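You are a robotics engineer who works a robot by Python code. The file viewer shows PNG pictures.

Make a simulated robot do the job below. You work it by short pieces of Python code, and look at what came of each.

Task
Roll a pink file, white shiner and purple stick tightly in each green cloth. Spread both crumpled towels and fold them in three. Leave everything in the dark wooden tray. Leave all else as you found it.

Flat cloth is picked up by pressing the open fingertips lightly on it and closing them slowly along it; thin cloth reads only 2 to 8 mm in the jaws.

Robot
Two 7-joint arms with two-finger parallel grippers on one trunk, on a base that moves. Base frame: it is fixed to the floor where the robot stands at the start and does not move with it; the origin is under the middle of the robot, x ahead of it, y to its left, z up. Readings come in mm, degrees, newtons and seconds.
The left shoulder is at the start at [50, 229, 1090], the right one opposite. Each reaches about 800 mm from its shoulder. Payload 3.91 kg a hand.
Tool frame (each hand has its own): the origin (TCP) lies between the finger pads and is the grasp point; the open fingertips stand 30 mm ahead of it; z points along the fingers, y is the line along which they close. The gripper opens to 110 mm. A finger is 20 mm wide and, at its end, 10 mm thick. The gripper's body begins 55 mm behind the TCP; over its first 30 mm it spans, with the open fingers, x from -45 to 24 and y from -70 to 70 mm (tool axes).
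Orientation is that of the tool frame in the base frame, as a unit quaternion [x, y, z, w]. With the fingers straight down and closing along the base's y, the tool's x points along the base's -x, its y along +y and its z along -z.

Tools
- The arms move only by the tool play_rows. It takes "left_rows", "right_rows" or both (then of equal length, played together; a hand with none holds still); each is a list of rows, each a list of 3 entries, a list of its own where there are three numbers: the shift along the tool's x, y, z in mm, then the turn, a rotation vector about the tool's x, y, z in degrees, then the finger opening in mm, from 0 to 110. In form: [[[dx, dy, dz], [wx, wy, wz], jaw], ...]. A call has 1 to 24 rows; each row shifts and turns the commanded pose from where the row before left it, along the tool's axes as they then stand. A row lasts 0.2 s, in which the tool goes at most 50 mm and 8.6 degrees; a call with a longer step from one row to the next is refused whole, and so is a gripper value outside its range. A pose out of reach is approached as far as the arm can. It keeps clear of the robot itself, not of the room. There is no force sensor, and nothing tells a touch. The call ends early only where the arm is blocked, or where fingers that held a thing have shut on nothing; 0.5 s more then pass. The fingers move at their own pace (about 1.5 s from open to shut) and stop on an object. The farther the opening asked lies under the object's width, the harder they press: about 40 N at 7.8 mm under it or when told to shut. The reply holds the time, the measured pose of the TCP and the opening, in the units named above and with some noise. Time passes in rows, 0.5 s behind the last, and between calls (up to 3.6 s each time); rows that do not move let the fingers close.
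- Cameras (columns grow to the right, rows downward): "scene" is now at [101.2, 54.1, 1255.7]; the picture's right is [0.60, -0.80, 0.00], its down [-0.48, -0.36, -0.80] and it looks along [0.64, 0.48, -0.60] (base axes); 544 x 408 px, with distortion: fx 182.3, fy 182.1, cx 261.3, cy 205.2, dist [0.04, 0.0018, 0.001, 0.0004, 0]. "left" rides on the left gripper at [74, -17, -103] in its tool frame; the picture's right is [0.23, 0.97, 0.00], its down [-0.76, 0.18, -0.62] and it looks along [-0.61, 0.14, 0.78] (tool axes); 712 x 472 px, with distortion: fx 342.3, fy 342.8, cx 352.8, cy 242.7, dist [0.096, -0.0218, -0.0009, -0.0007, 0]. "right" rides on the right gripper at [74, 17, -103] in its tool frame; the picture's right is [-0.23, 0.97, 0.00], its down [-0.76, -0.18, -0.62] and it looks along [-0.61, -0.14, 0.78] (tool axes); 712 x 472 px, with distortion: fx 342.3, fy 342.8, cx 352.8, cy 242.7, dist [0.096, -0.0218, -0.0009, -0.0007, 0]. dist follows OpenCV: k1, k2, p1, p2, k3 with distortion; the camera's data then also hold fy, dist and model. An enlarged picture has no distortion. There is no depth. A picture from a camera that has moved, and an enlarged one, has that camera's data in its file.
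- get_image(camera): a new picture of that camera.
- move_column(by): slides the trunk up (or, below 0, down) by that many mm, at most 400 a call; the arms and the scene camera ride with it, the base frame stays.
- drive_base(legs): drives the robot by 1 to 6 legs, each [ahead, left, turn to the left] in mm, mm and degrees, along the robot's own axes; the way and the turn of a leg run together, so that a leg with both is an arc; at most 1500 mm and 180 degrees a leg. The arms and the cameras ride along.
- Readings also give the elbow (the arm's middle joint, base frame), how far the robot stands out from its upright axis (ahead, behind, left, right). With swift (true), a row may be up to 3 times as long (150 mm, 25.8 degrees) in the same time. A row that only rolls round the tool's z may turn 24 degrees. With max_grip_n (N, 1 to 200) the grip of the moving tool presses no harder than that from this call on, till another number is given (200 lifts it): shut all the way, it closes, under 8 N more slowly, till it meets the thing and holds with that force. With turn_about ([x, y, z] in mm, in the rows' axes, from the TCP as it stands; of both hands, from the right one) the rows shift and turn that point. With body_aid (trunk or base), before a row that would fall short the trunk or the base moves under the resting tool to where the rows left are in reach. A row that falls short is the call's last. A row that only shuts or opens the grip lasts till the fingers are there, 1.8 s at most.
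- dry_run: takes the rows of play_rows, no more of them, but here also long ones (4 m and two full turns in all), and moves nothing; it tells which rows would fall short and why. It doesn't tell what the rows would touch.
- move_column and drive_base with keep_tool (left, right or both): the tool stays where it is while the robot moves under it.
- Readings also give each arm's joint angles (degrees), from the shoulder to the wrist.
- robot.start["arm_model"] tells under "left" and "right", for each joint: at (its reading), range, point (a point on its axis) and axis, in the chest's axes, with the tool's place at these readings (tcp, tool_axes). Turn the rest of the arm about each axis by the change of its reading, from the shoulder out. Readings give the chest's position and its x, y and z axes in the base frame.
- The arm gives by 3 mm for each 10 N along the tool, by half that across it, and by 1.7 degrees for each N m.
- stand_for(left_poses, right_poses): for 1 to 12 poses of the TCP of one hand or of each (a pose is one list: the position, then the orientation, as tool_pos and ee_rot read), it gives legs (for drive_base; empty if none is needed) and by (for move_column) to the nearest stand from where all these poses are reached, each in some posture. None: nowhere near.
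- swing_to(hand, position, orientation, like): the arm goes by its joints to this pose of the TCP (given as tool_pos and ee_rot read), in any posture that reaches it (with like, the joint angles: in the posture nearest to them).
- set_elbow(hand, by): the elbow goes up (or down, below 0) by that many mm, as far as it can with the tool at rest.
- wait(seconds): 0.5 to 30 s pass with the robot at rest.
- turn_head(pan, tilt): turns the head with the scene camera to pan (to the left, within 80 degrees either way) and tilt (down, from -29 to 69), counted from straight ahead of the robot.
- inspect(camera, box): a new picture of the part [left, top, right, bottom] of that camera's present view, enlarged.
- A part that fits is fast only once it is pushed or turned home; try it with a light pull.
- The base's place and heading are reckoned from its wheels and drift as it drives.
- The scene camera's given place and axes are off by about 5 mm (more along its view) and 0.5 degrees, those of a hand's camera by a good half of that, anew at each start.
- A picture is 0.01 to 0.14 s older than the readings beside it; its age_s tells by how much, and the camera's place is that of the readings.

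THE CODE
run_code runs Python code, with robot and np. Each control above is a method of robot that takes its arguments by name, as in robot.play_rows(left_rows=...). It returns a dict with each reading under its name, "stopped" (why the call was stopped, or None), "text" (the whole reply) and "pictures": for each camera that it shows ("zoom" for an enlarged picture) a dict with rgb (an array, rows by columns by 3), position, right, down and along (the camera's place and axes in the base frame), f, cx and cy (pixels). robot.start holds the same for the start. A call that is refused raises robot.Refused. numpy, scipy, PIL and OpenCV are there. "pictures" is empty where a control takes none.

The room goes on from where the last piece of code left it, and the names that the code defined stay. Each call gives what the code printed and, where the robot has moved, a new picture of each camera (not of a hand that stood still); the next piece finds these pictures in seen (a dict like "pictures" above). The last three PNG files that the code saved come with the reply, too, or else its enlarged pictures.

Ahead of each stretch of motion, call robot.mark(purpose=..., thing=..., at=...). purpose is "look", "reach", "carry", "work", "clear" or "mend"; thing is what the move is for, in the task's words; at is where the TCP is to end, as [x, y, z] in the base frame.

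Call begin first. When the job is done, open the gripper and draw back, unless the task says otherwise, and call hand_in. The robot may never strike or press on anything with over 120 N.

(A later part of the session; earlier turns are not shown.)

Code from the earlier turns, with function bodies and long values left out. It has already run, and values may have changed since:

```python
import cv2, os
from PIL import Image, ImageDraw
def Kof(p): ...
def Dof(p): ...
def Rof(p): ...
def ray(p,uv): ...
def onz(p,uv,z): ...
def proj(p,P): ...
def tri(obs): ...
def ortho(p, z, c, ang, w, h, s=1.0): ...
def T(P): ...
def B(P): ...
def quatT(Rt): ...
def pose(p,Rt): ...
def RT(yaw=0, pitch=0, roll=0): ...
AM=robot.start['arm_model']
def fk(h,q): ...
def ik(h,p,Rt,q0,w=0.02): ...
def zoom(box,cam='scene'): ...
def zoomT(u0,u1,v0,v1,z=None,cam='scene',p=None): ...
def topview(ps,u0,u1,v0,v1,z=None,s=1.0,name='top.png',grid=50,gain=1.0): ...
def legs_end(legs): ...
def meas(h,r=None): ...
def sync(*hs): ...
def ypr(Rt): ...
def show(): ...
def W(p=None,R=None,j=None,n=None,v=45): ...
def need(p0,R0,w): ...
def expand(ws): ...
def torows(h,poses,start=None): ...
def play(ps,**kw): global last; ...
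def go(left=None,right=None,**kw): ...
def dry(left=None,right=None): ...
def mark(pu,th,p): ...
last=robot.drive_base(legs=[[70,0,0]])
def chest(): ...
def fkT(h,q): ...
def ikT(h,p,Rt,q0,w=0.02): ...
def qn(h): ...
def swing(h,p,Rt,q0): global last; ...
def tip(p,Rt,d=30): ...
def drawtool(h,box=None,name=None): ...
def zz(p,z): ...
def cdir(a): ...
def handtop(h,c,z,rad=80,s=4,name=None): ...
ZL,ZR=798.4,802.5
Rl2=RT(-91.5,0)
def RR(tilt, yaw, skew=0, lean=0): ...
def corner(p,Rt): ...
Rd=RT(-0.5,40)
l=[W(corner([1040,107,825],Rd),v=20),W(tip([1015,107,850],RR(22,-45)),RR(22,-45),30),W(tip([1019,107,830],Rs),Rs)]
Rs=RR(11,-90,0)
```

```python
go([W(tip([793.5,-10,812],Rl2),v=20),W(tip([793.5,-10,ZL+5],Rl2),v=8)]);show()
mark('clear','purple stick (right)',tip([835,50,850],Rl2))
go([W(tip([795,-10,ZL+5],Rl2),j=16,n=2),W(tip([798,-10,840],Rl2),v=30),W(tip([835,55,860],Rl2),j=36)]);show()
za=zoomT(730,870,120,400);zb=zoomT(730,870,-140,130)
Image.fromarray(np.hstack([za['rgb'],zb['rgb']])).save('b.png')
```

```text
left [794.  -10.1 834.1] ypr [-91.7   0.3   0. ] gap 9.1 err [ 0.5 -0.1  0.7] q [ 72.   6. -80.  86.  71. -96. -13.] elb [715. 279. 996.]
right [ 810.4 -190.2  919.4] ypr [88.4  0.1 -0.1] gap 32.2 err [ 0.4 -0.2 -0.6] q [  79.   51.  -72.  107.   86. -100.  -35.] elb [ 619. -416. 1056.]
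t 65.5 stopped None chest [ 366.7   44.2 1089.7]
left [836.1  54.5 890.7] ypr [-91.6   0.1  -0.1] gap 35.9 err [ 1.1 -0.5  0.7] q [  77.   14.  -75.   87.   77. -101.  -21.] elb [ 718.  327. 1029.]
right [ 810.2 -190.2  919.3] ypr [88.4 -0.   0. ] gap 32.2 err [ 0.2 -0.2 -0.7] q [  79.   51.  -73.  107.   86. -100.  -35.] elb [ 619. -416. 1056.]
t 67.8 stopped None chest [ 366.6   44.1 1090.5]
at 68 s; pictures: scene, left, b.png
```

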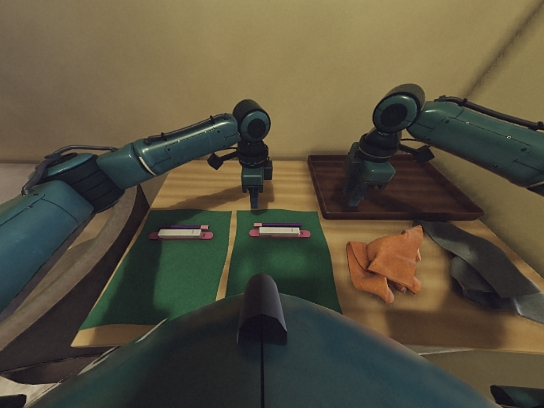

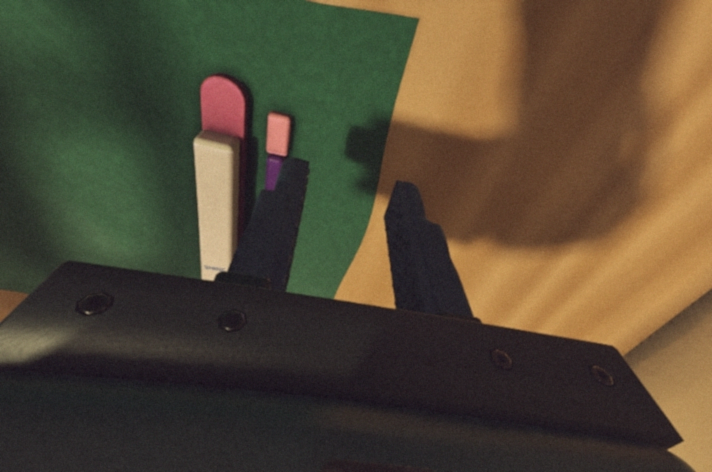

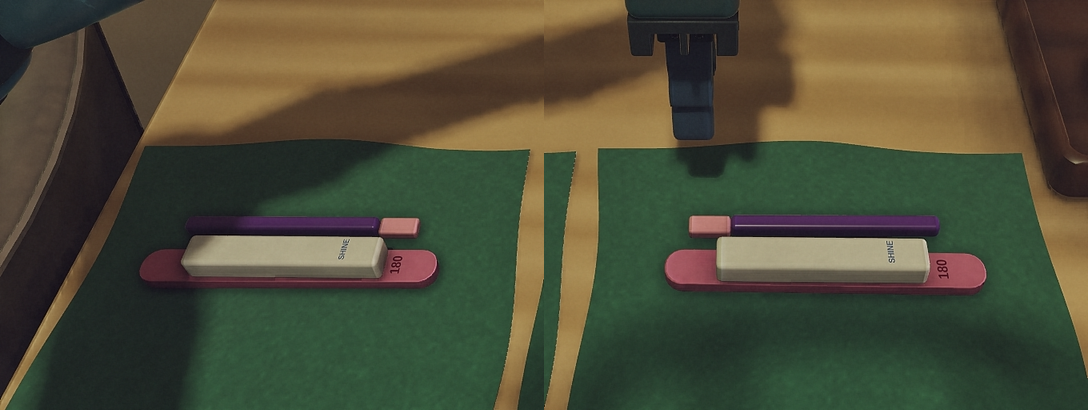

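```python
def best(h,pc,Rt,seeds=None):
    # posture with largest joint margin, chest-frame target
    rg=np.array(AM[h]['range']);bst=None
    for q0 in seeds or [[90,30,-70,80,80,-95,-10],[60,30,-60,90,50,-80,-10],[110,30,-90,80,100,-90,-10]]:
        q,e=ik(h,pc,Rt,np.array(q0,float))
        m=np.min(np.minimum(q-rg[:,0],rg[:,1]-q))
        if e<1 and (bst is None or m>bst[1]): bst=(q,m)
    return bst
for (ub,zc_) in [(366,1090),(300,1090),(300,1180),(260,1090)]:
    print('stand',ub,zc_)
    for tilt in (-40,-25,0,50,80):
        out=[]
        for h,sg in (('left',1),('right',-1)):
            Rt=RR(tilt,-90*sg,0,8);p=tip([760,-11+45*sg,805+(40 if tilt>60 else 0)],Rt)-np.array([ub,20,zc_])
            b=best(h,p,Rt);out.append(None if b is None else (b[0].round(),round(b[1])))
        print('  ',tilt,out)
```

```text
stand 366 1090
   -40 [(array([ 77.,  12., -92.,  67., 118., -97., -32.]), 18), (array([ 78.,  22., -93.,  73., 118., -98., -36.]), 17)]
   -25 [(array([ 82.,  18., -95.,  84., 109., -85., -25.]), 30), (array([ 83.,  28., -96.,  90., 110., -86., -29.]), 29)]
   0 [(array([  88.,   24., -101.,  107.,   86.,  -72.,   -7.]), 37), (array([  89.,   35., -101.,  113.,   86.,  -71.,  -12.]), 31)]
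   50 [(array([  82.,   17., -117.,  130.,   17.,  -93.,   31.]), 14), (array([ 46.,  38., -85., 137.,  -1., -91.,  -4.]), 7)]
   80 [(array([  49.,   23., -105.,  127.,  -39., -101.,    2.]), 14), (array([ 41.,  38., -99., 134., -45., -91.,   1.]), 10)]
stand 300 1090
   -40 [(array([  77.,   -0.,  -89.,   36.,  113., -107.,  -48.]), 8), (array([  78.,   11.,  -90.,   47.,  114., -107.,  -48.]), 8)]
   -25 [(array([ 82.,  11., -93.,  63., 109., -91., -37.]), 24), (array([ 82.,  21., -94.,  69., 109., -92., -40.]), 23)]
   0 [(array([ 88.,  20., -99.,  91.,  90., -72., -19.]), 43), (array([  88.,   31., -100.,   97.,   90.,  -72.,  -24.]), 43)]
   50 [(array([  82.,   21., -113.,  120.,   19.,  -81.,   22.]), 24), (array([ 49.,  38., -79., 127.,   7., -82.,  -9.]), 17)]
   80 [(array([ 50.,  25., -97., 120., -33., -89.,   3.]), 24), (array([  69.,   33., -117.,  127.,  -27.,  -93.,   20.]), 17)]
stand 300 1180
   -40 [None, (array([  70.,    2.,  -92.,   29.,  108., -103.,  -60.]), 12)]
   -25 [(array([ 73.,   7., -95.,  53., 105., -85., -44.]), 30), (array([ 74.,  17., -96.,  61., 105., -85., -47.]), 30)]
   0 [(array([  79.,   18., -104.,   85.,   84.,  -64.,  -21.]), 41), (array([  80.,   28., -105.,   91.,   84.,  -64.,  -25.]), 42)]
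   50 [(array([  60.,   23., -105.,  109.,    2.,  -77.,   14.]), 35), (array([ 40.,  36., -83., 115.,  -5., -71.,  -4.]), 29)]
   80 [(array([  45.,   23., -104.,  106.,  -41.,  -84.,   15.]), 31), (array([ 41.,  35., -99., 112., -46., -78.,  15.]), 32)]
stand 260 1090
   -40 [None, None]
   -25 [(array([ 81.,   3., -91.,  45., 108., -96., -47.]), 19), (array([ 82.,  14., -92.,  54., 108., -96., -48.]), 19)]
   0 [(array([ 87.,  17., -98.,  81.,  93., -73., -27.]), 40), (array([ 88.,  27., -99.,  87.,  93., -73., -31.]), 42)]
   50 [(array([  82.,   22., -110.,  114.,   21.,  -75.,   18.]), 30), (array([ 51.,  36., -77., 120.,  10., -77., -12.]), 24)]
   80 [(array([ 51.,  25., -93., 114., -30., -82.,   3.]), 30), (array([  69.,   34., -112.,  121.,  -25.,  -84.,   19.]), 23)]
at 68 s; pictures: none, as the robot has not moved
```

```python
mark('reach','green cloth (right), far edge',[835,-11,830])
last=robot.drive_base(legs=[[-45,-35,0]],keep_tool='both');sync();show()
Rl=RT(-91.5);Rr=RT(88.5)
go([W(tip([832,54,830],Rl),Rl,36)],[W(tip([825,-120,865],Rr),Rr,36),W(tip([820,-76,834],Rr),v=30)]);show()
Image.fromarray(np.hstack([handtop('left',[820,40],ZL+1,80,4),handtop('right',[820,-60],ZR+1,80,4)])).save('a.png')
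```

```text
left [835.7  54.5 890.6] ypr [-91.6  -0.1  -0.2] gap 35.9 err [0. 0. 0.] q [  78.   16.  -74.   78.   77. -100.  -31.] elb [ 673.  302. 1035.]
right [ 810.1 -189.7  919.6] ypr [88.4 -0.1 -0.1] gap 32.2 err [0. 0. 0.] q [  81.   41.  -74.   95.   84. -101.  -37.] elb [ 612. -409. 1055.]
t 69.7 stopped None chest [ 321.1   10.4 1090.5]
left [831.5  53.7 860.2] ypr [-91.6  -0.1  -0.2] gap 35.9 err [-0.5 -0.3  0.2] q [ 76.  16. -76.  79.  74. -97. -31.] elb [ 669.  303. 1019.]
right [819.3 -75.5 863.8] ypr [88.4  0.1 -0.1] gap 36.4 err [-0.7  0.5 -0.2] q [ 76.  23. -77.  86.  77. -96. -28.] elb [ 653. -324. 1026.]
t 71.0 stopped None chest [ 320.8   10.3 1090.5]
at 71 s; pictures: scene, right, left, a.png
```

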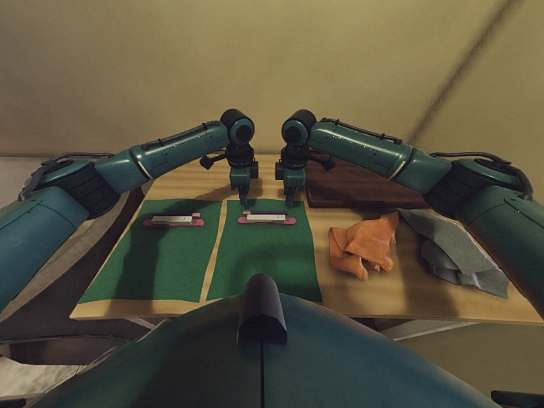

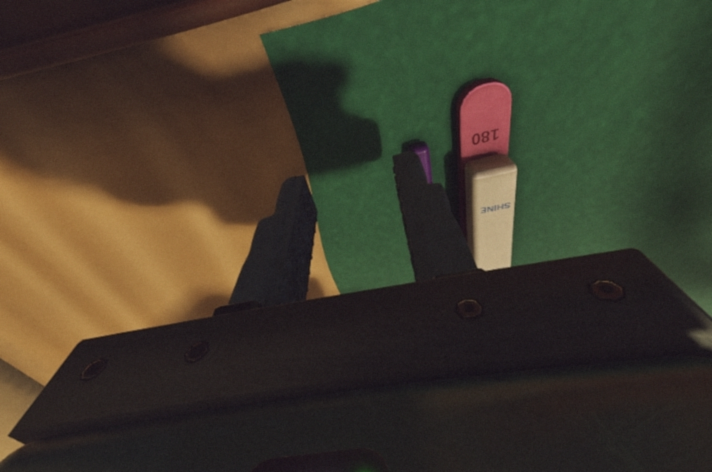

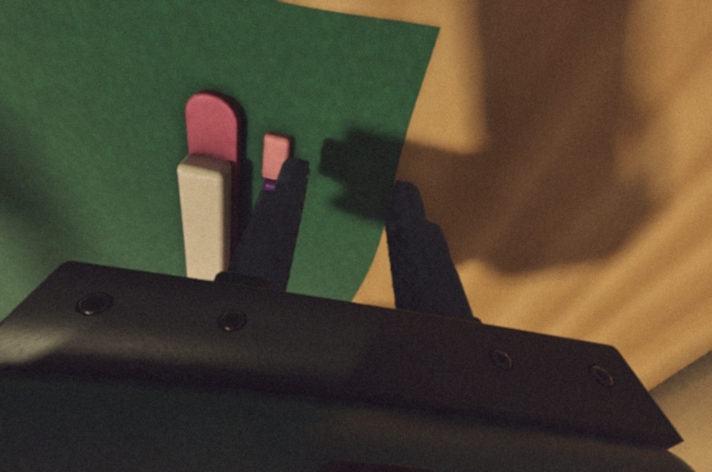

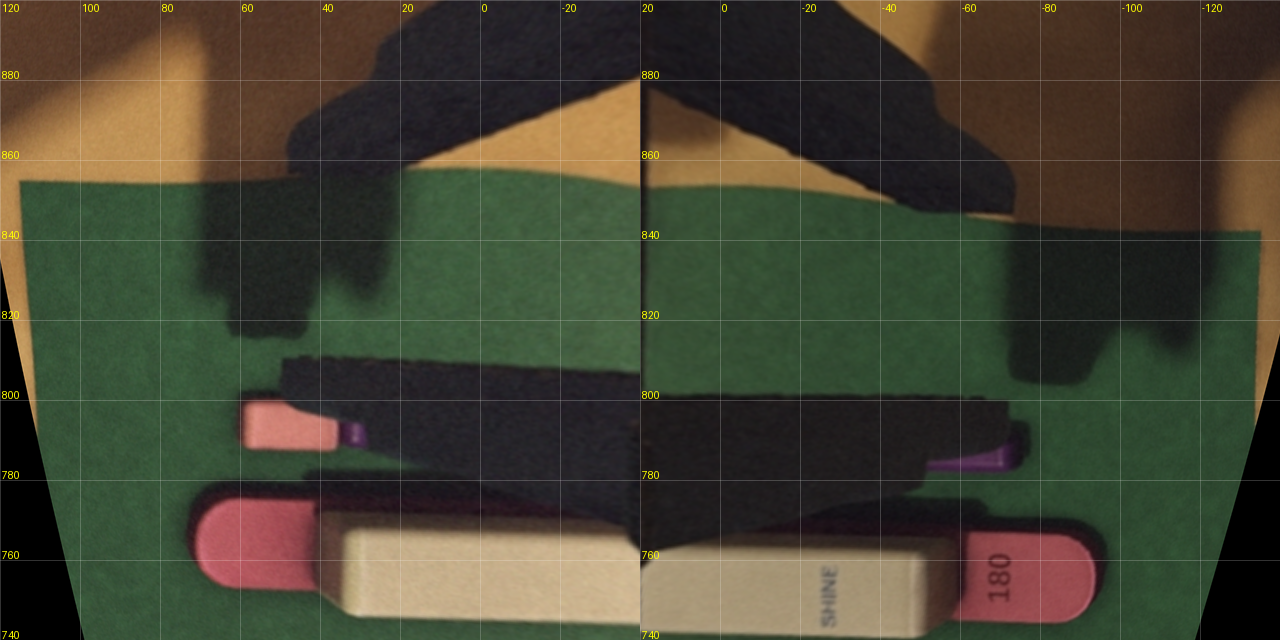

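```python
go([W(tip([832.5,54,806],Rl),j=36,v=15),W(tip([832.5,54,798.5],Rl),v=5)],[W(tip([823,-76,810],Rr),j=33,v=15),W(tip([823,-76,802.5],Rr),v=5)]);show()
def hz(box=[200,60,520,300],gain=1.5,name='a.png'):
    ims=[cv2.resize(zoom(box,h)['rgb'],(712,534)) for h in('left','right')]
    Image.fromarray((255*np.clip(np.hstack(ims)/255.*gain,0,1)**0.8).astype('u1')).save(name)
hz()
```

```text
left [832.2  53.9 829.6] ypr [-91.7  -0.2  -0.1] gap 36.1 err [-0.3 -0.1  1.1] q [ 73.  16. -77.  78.  72. -94. -32.] elb [ 665.  302. 1005.]
right [823.  -75.7 832.7] ypr [88.4  0.1 -0.2] gap 33.3 err [-0.   0.3  0.2] q [ 74.  22. -79.  84.  74. -93. -30.] elb [ 651. -323. 1012.]
t 72.3 stopped None chest [ 320.8   10.4 1090.6]
at 72 s; pictures: scene, right, left, a.png
```

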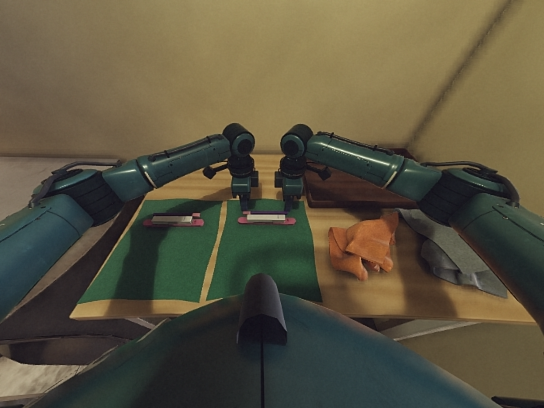

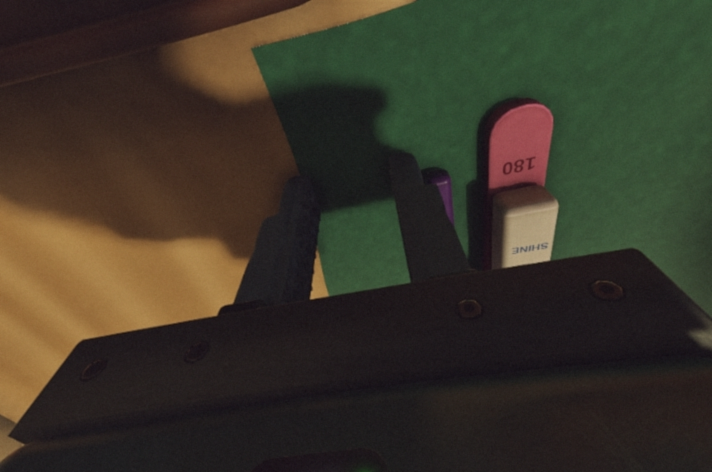

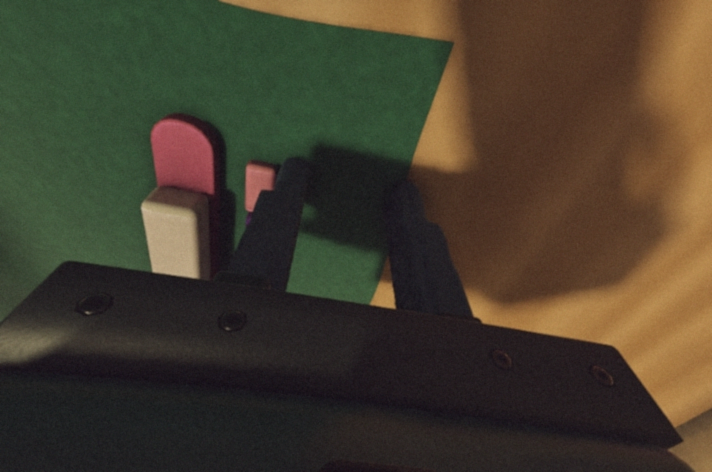

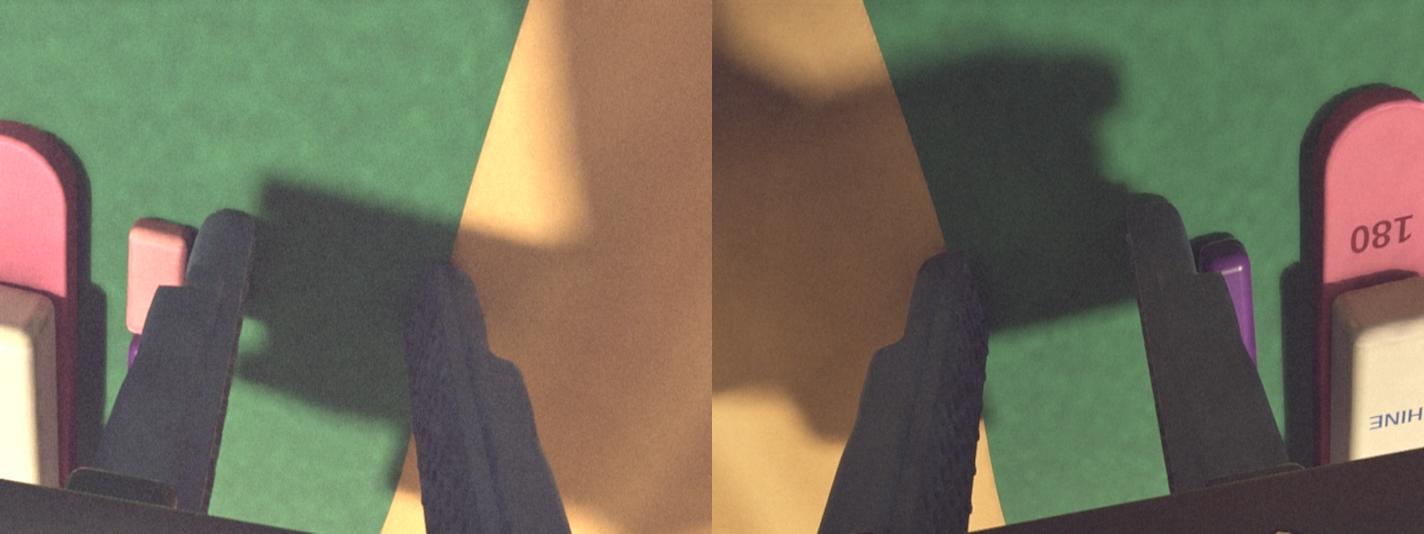

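```python
mark('work','green cloth (right), pinch the edge',[820,-11,830])
l=[W(tip([832.5,54,798.2],Rl))]+[W(tip([832.5-10*k/8,54,798.2],Rl),j=36-36*k/8) for k in range(1,9)]+[W(j=0,n=2)]
r_=[W(tip([823,-76,801.2],Rr))]+[W(tip([823-9*k/8,-76,801.2],Rr),j=33-33*k/8) for k in range(1,9)]+[W(j=0,n=2)]
go(l,r_,max_grip_n=20);show();hz()
zb=zoomT(730,870,-140,130);Image.fromarray(zb['rgb']).resize((1088,820)).save('b.png')
```

```text
left [822.9  53.7 829.4] ypr [-91.5  -0.2   0.1] gap 0.0 err [ 0.4 -0.3  1.2] q [ 72.  17. -77.  81.  72. -94. -30.] elb [ 663.  307. 1002.]
right [814.4 -75.3 833. ] ypr [88.5  0.2 -0.3] gap 0.0 err [0.4 0.7 1.8] q [ 74.  24. -80.  86.  75. -92. -28.] elb [ 649. -328. 1014.]
t 74.5 stopped None chest [ 320.7   10.4 1090.6]
at 75 s; pictures: scene, right, left, a.png, b.png
```

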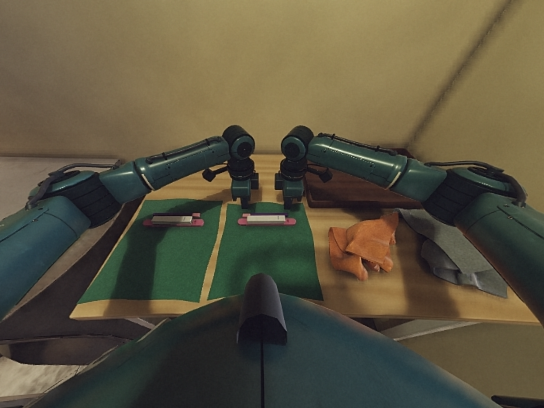

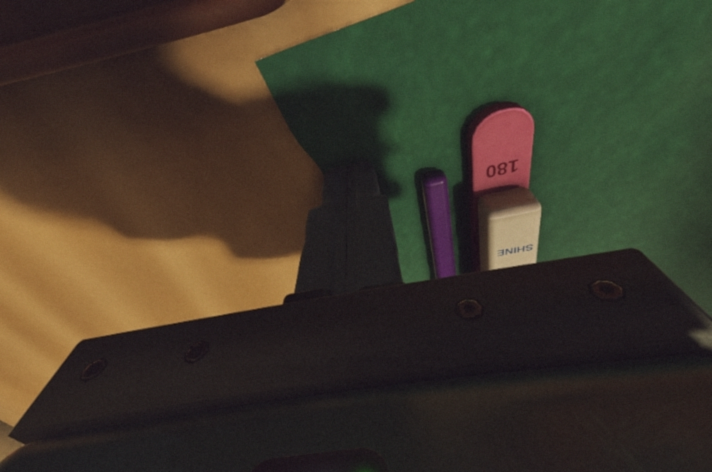

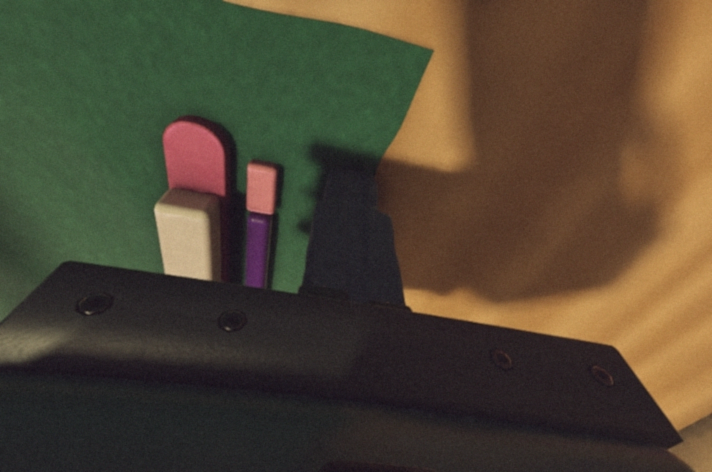

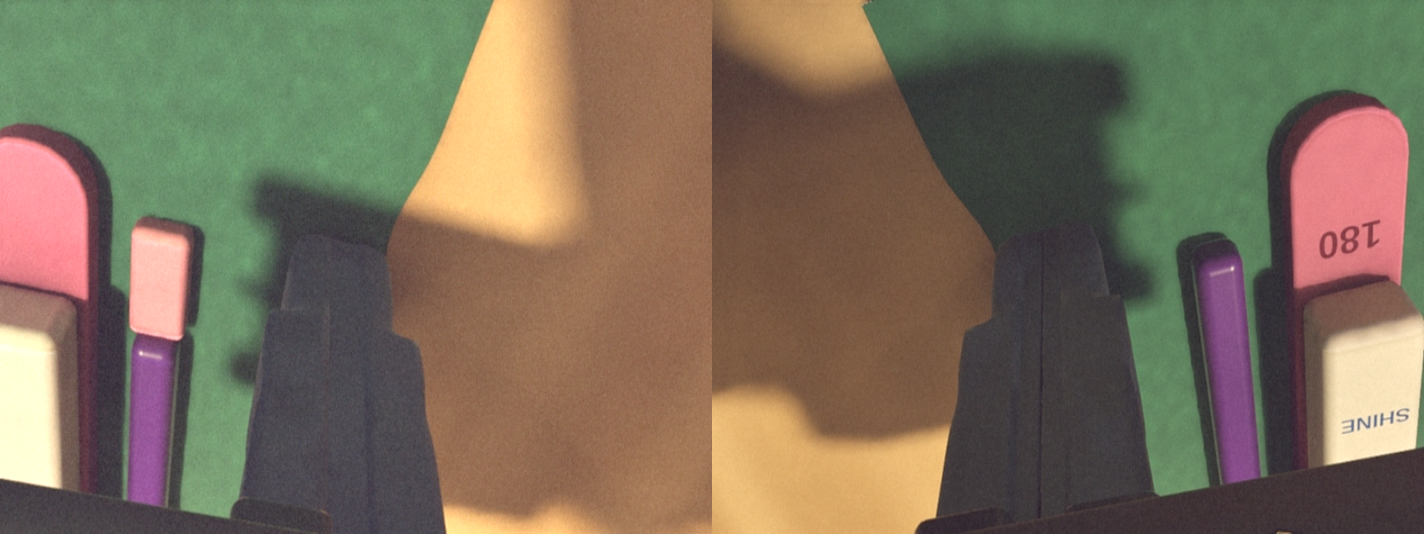

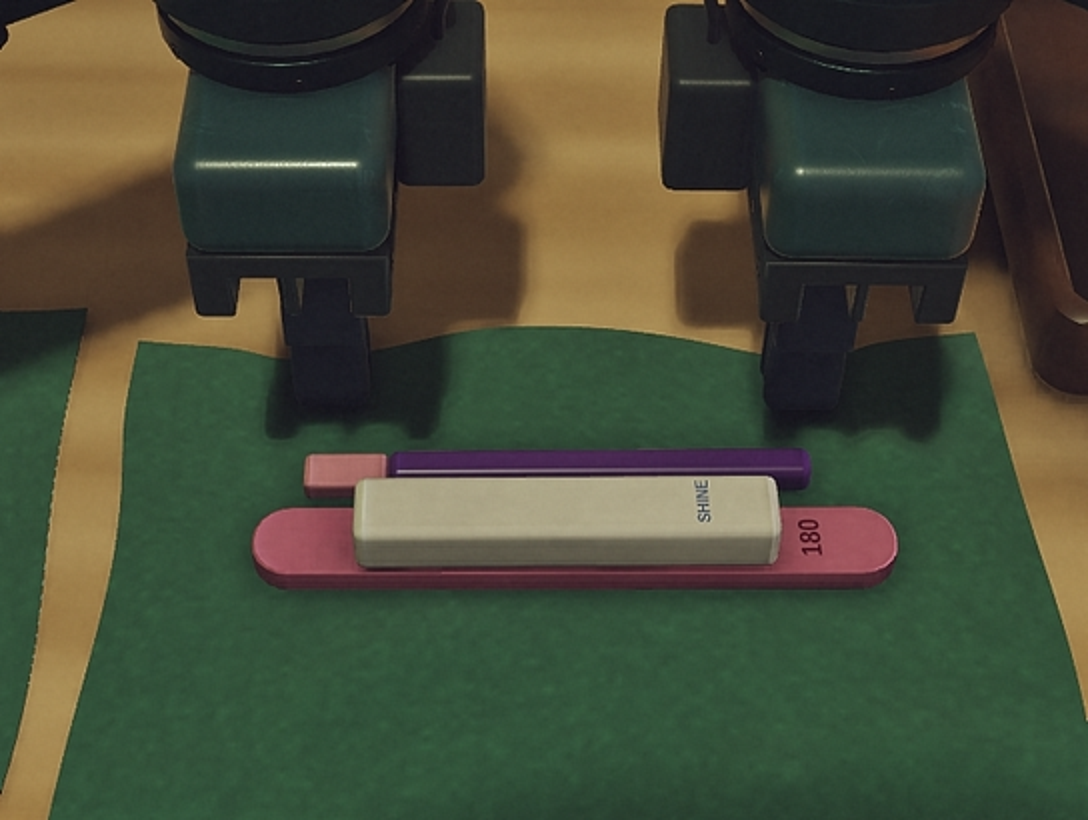

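```python
go([W(tip([820,54,818],Rl),v=10)],[W(tip([812,-76,821],Rr),v=10)]);show();hz()
zb=zoomT(730,870,-140,130);Image.fromarray(zb['rgb']).resize((1088,820)).save('b.png')
```

```text
left [820.3  54.5 848.5] ypr [-91.3  -0.2   0.1] gap 0.0 err [0.3 0.5 0.5] q [ 74.  18. -76.  82.  73. -97. -29.] elb [ 665.  309. 1010.]
right [811.8 -75.7 850.9] ypr [88.5  0.1 -0.1] gap 0.0 err [-0.2  0.3 -0.1] q [ 76.  24. -79.  88.  76. -94. -27.] elb [ 651. -330. 1021.]
t 75.4 stopped None chest [ 320.9   10.4 1090.5]
at 75 s; pictures: scene, right, left, a.png, b.png
```

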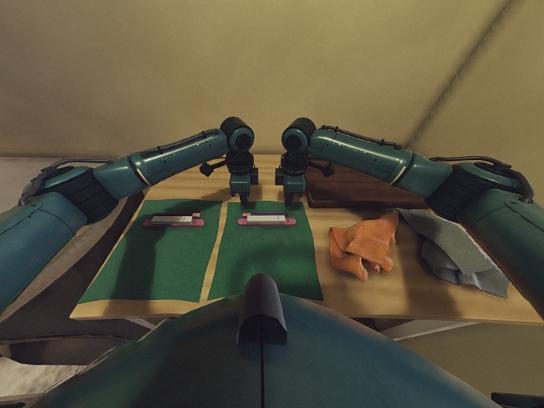

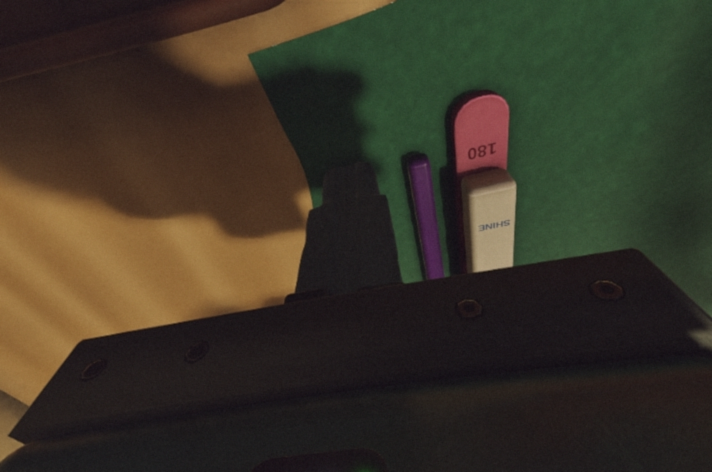

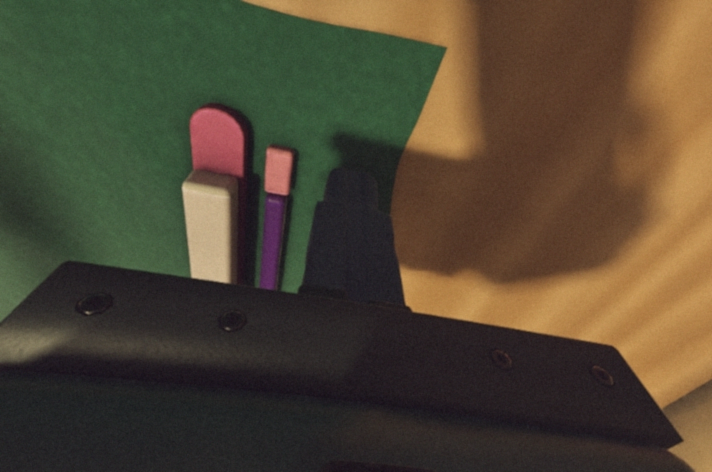

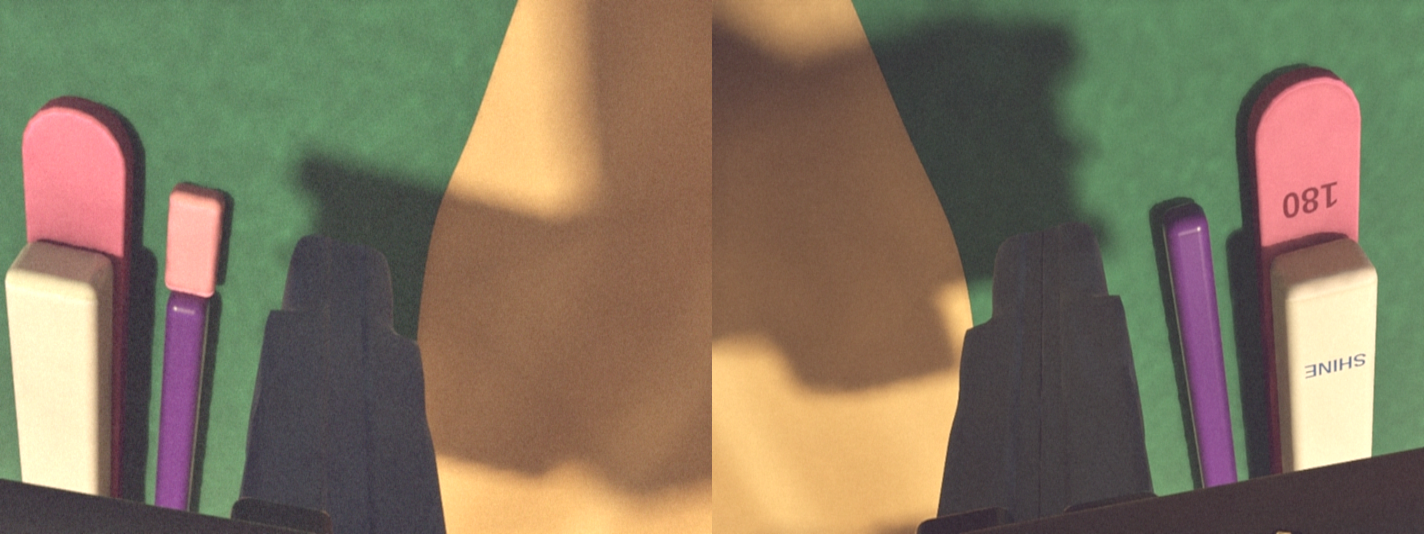

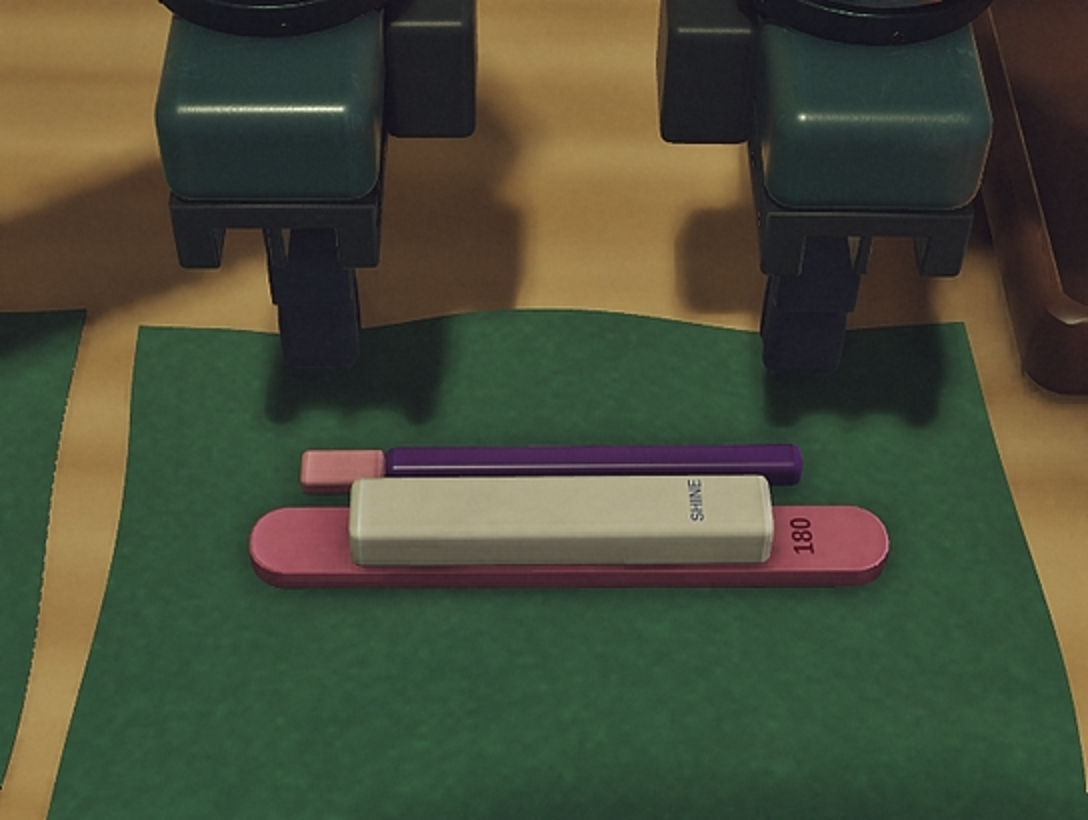

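```python
mark('mend','green cloth (right), far edge',[830,-11,830])
go([W(tip([831,54,816],Rl),j=38,n=3)],[W(tip([823,-76,819],Rr),j=38,n=3)]);show()
Image.fromarray(np.hstack([handtop('left',[820,40],ZL+1,80,4),handtop('right',[820,-60],ZR+1,80,4)])).save('a.png')
```

```text
left [831.2  54.4 846.3] ypr [-91.3  -0.2   0.1] gap 38.0 err [0.2 0.4 0.3] q [ 74.  16. -76.  79.  73. -96. -31.] elb [ 667.  304. 1011.]
right [823.4 -75.3 849. ] ypr [88.5  0.1 -0.1] gap 38.0 err [0.4 0.7 0. ] q [ 76.  22. -79.  84.  76. -94. -29.] elb [ 653. -323. 1022.]
t 76.4 stopped None chest [ 320.9   10.4 1090.6]
at 76 s; pictures: scene, right, left, a.png
```

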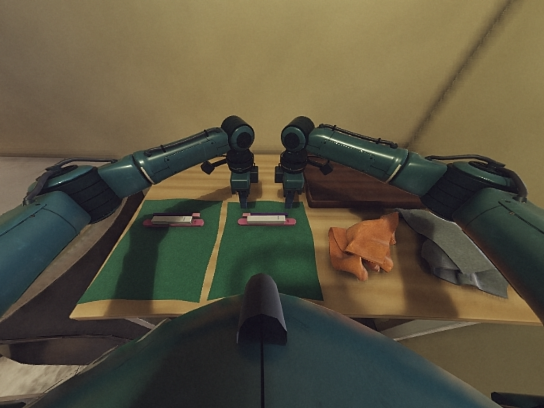

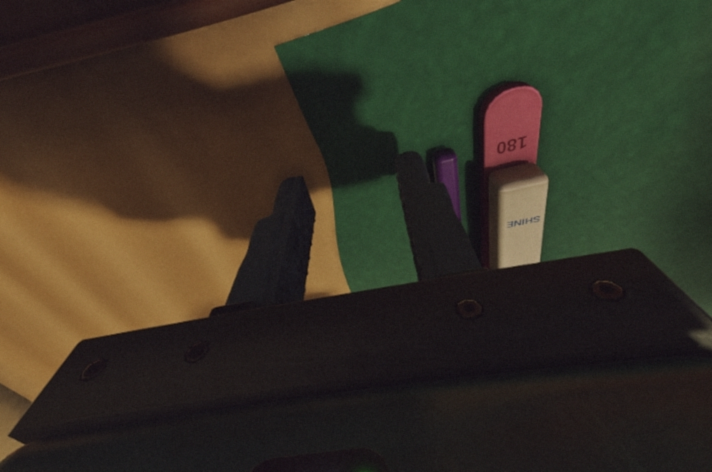

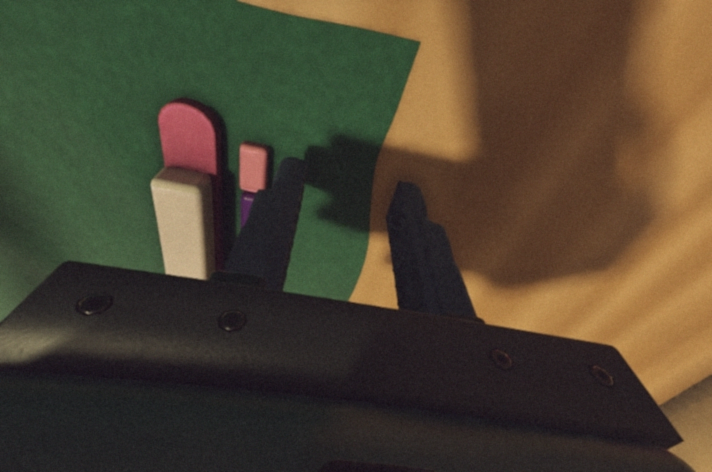

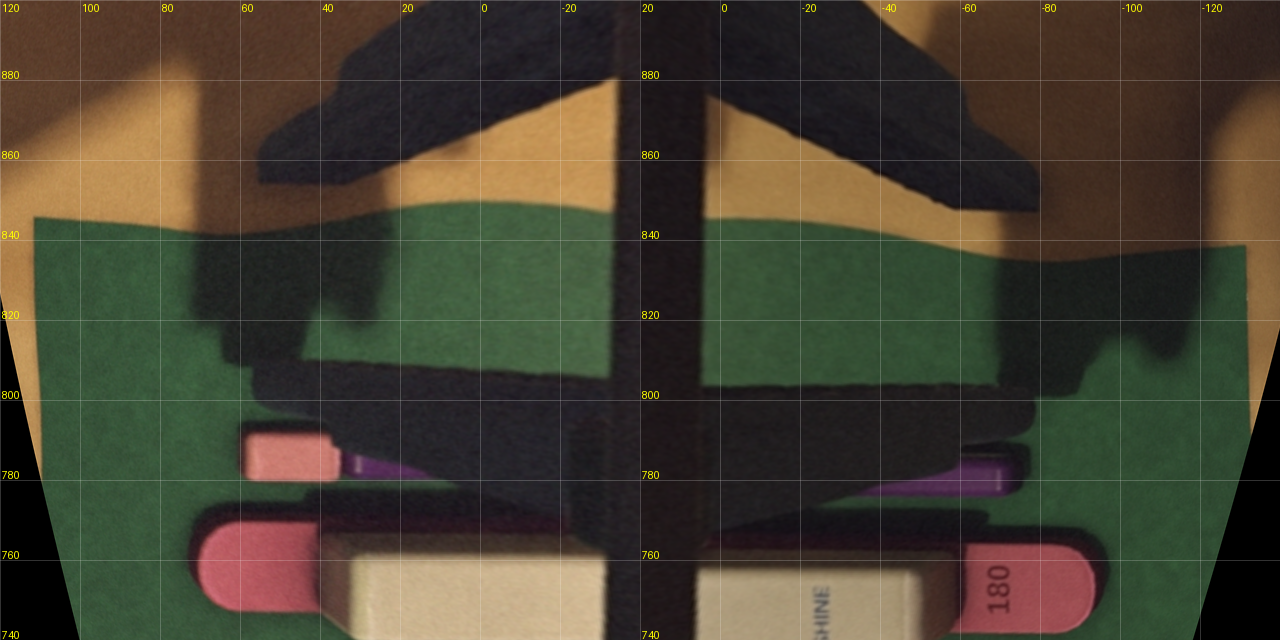

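```python
go([W(tip([826,54,806],Rl),j=41,v=15),W(tip([826,54,798.0],Rl),v=5)]+[W(tip([826-9*k/4,54,798],Rl),j=41-18*k/4) for k in range(1,5)],
   [W(tip([820,-76,810],Rr),j=41,v=15),W(tip([820,-76,801.3],Rr),v=5)]+[W(tip([820-9*k/4,-76,801.3],Rr),j=41-18*k/4) for k in range(1,5)]);show();hz()
def sz(u0=720,u1=870,v0=-140,v1=130,name='b.png',gain=1.3):
    zb=zoomT(u0,u1,v0,v1);Image.fromarray((255*np.clip(zb['rgb']/255.*gain,0,1)**0.9).astype('u1')).resize((1088,820),Image.LANCZOS).save(name);return zb
sz();
```

```text
left [817.8  53.5 829.1] ypr [-91.5  -0.2   0.3] gap 22.1 err [ 0.8 -0.5  1.1] q [ 72.  18. -77.  82.  71. -95. -29.] elb [ 663.  310. 1000.]
right [811.1 -75.8 832.6] ypr [88.5  0.3 -0.1] gap 22.1 err [0.1 0.2 1.3] q [ 74.  24. -79.  87.  75. -93. -28.] elb [ 648. -330. 1012.]
t 78.2 stopped None chest [ 320.6   10.4 1090.5]
at 78 s; pictures: scene, right, left, a.png, b.png
```

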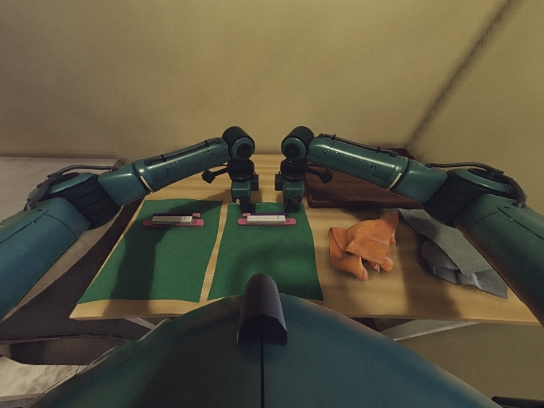

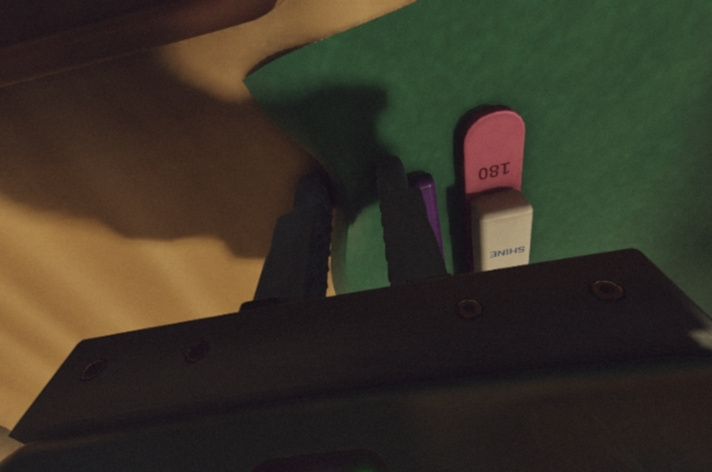

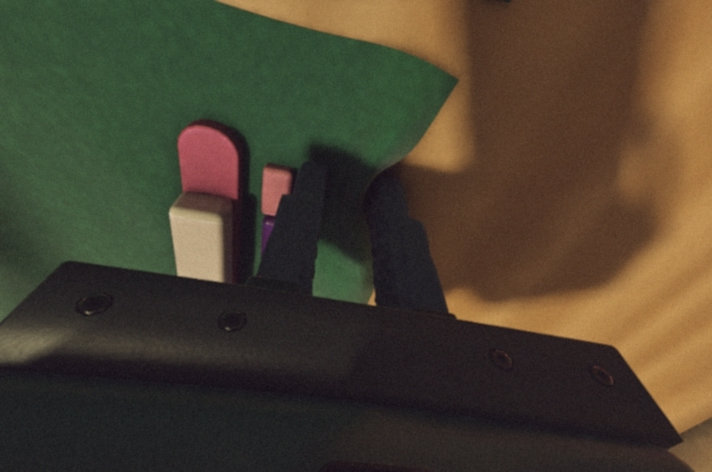

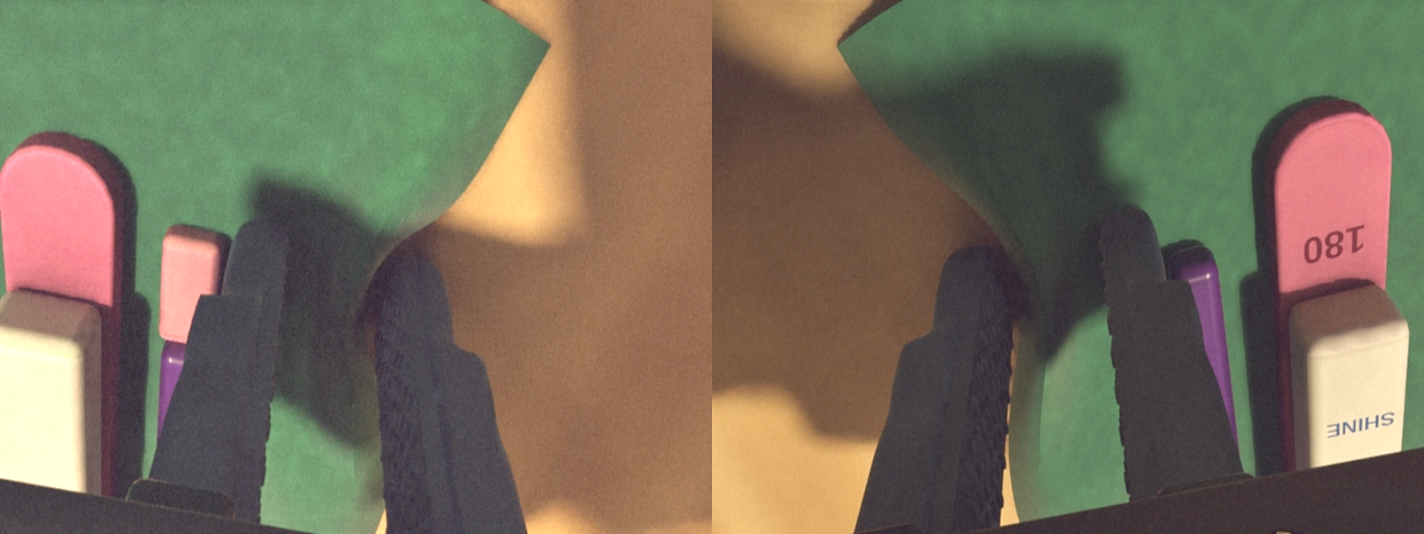

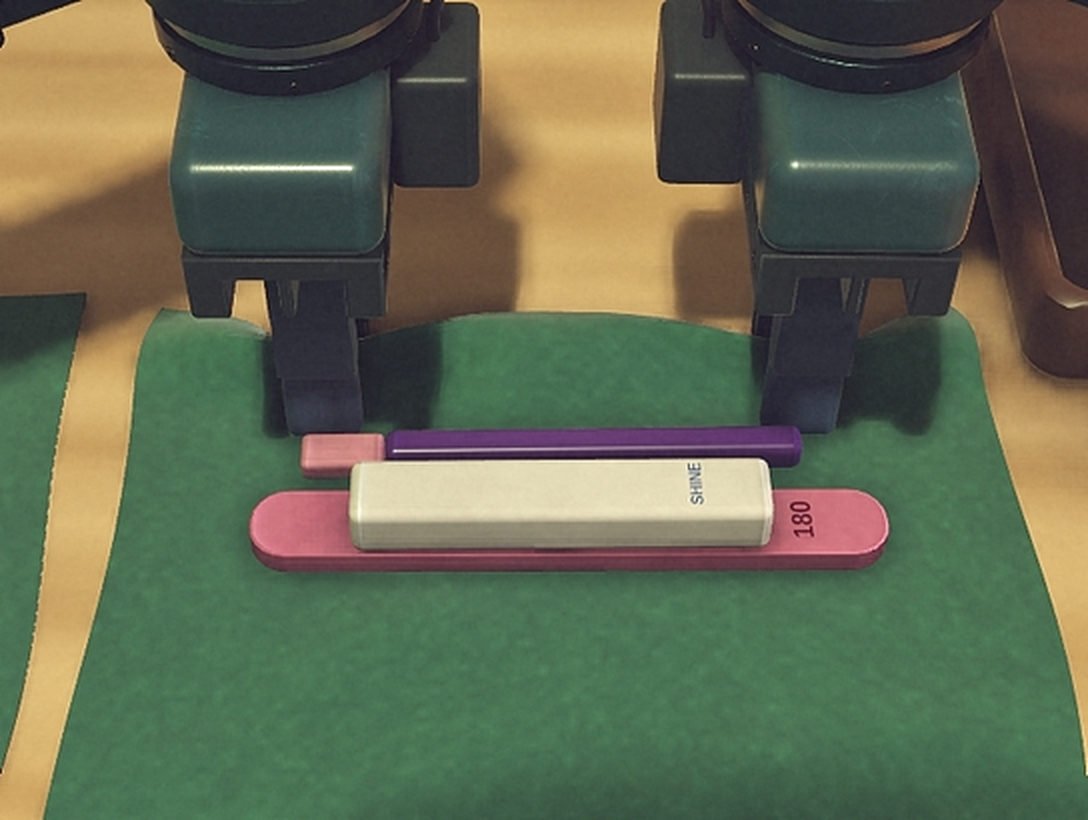

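```python
mark('work','green cloth (right), pinch the edge',[805,-11,830])
go([W(tip([817-9*k/5,54,798.3],Rl),j=23-23*k/5) for k in range(1,6)]+[W(j=0,n=2)],
   [W(tip([811-9*k/5,-76,801.6],Rr),j=23-23*k/5) for k in range(1,6)]+[W(j=0,n=2)]);show();hz();sz();
```

```text
left [808.2  54.6 829.3] ypr [-91.3  -0.    0. ] gap 2.1 err [0.2 0.6 1. ] q [ 71.  18. -76.  85.  71. -95. -27.] elb [660. 315. 998.]
right [802.1 -75.3 832.6] ypr [88.5  0.1 -0.2] gap 2.1 err [0.1 0.7 1. ] q [ 73.  24. -79.  90.  75. -93. -26.] elb [ 646. -333. 1010.]
t 80.1 stopped None chest [ 320.6   10.4 1090.6]
at 80 s; pictures: scene, right, left, a.png, b.png
```

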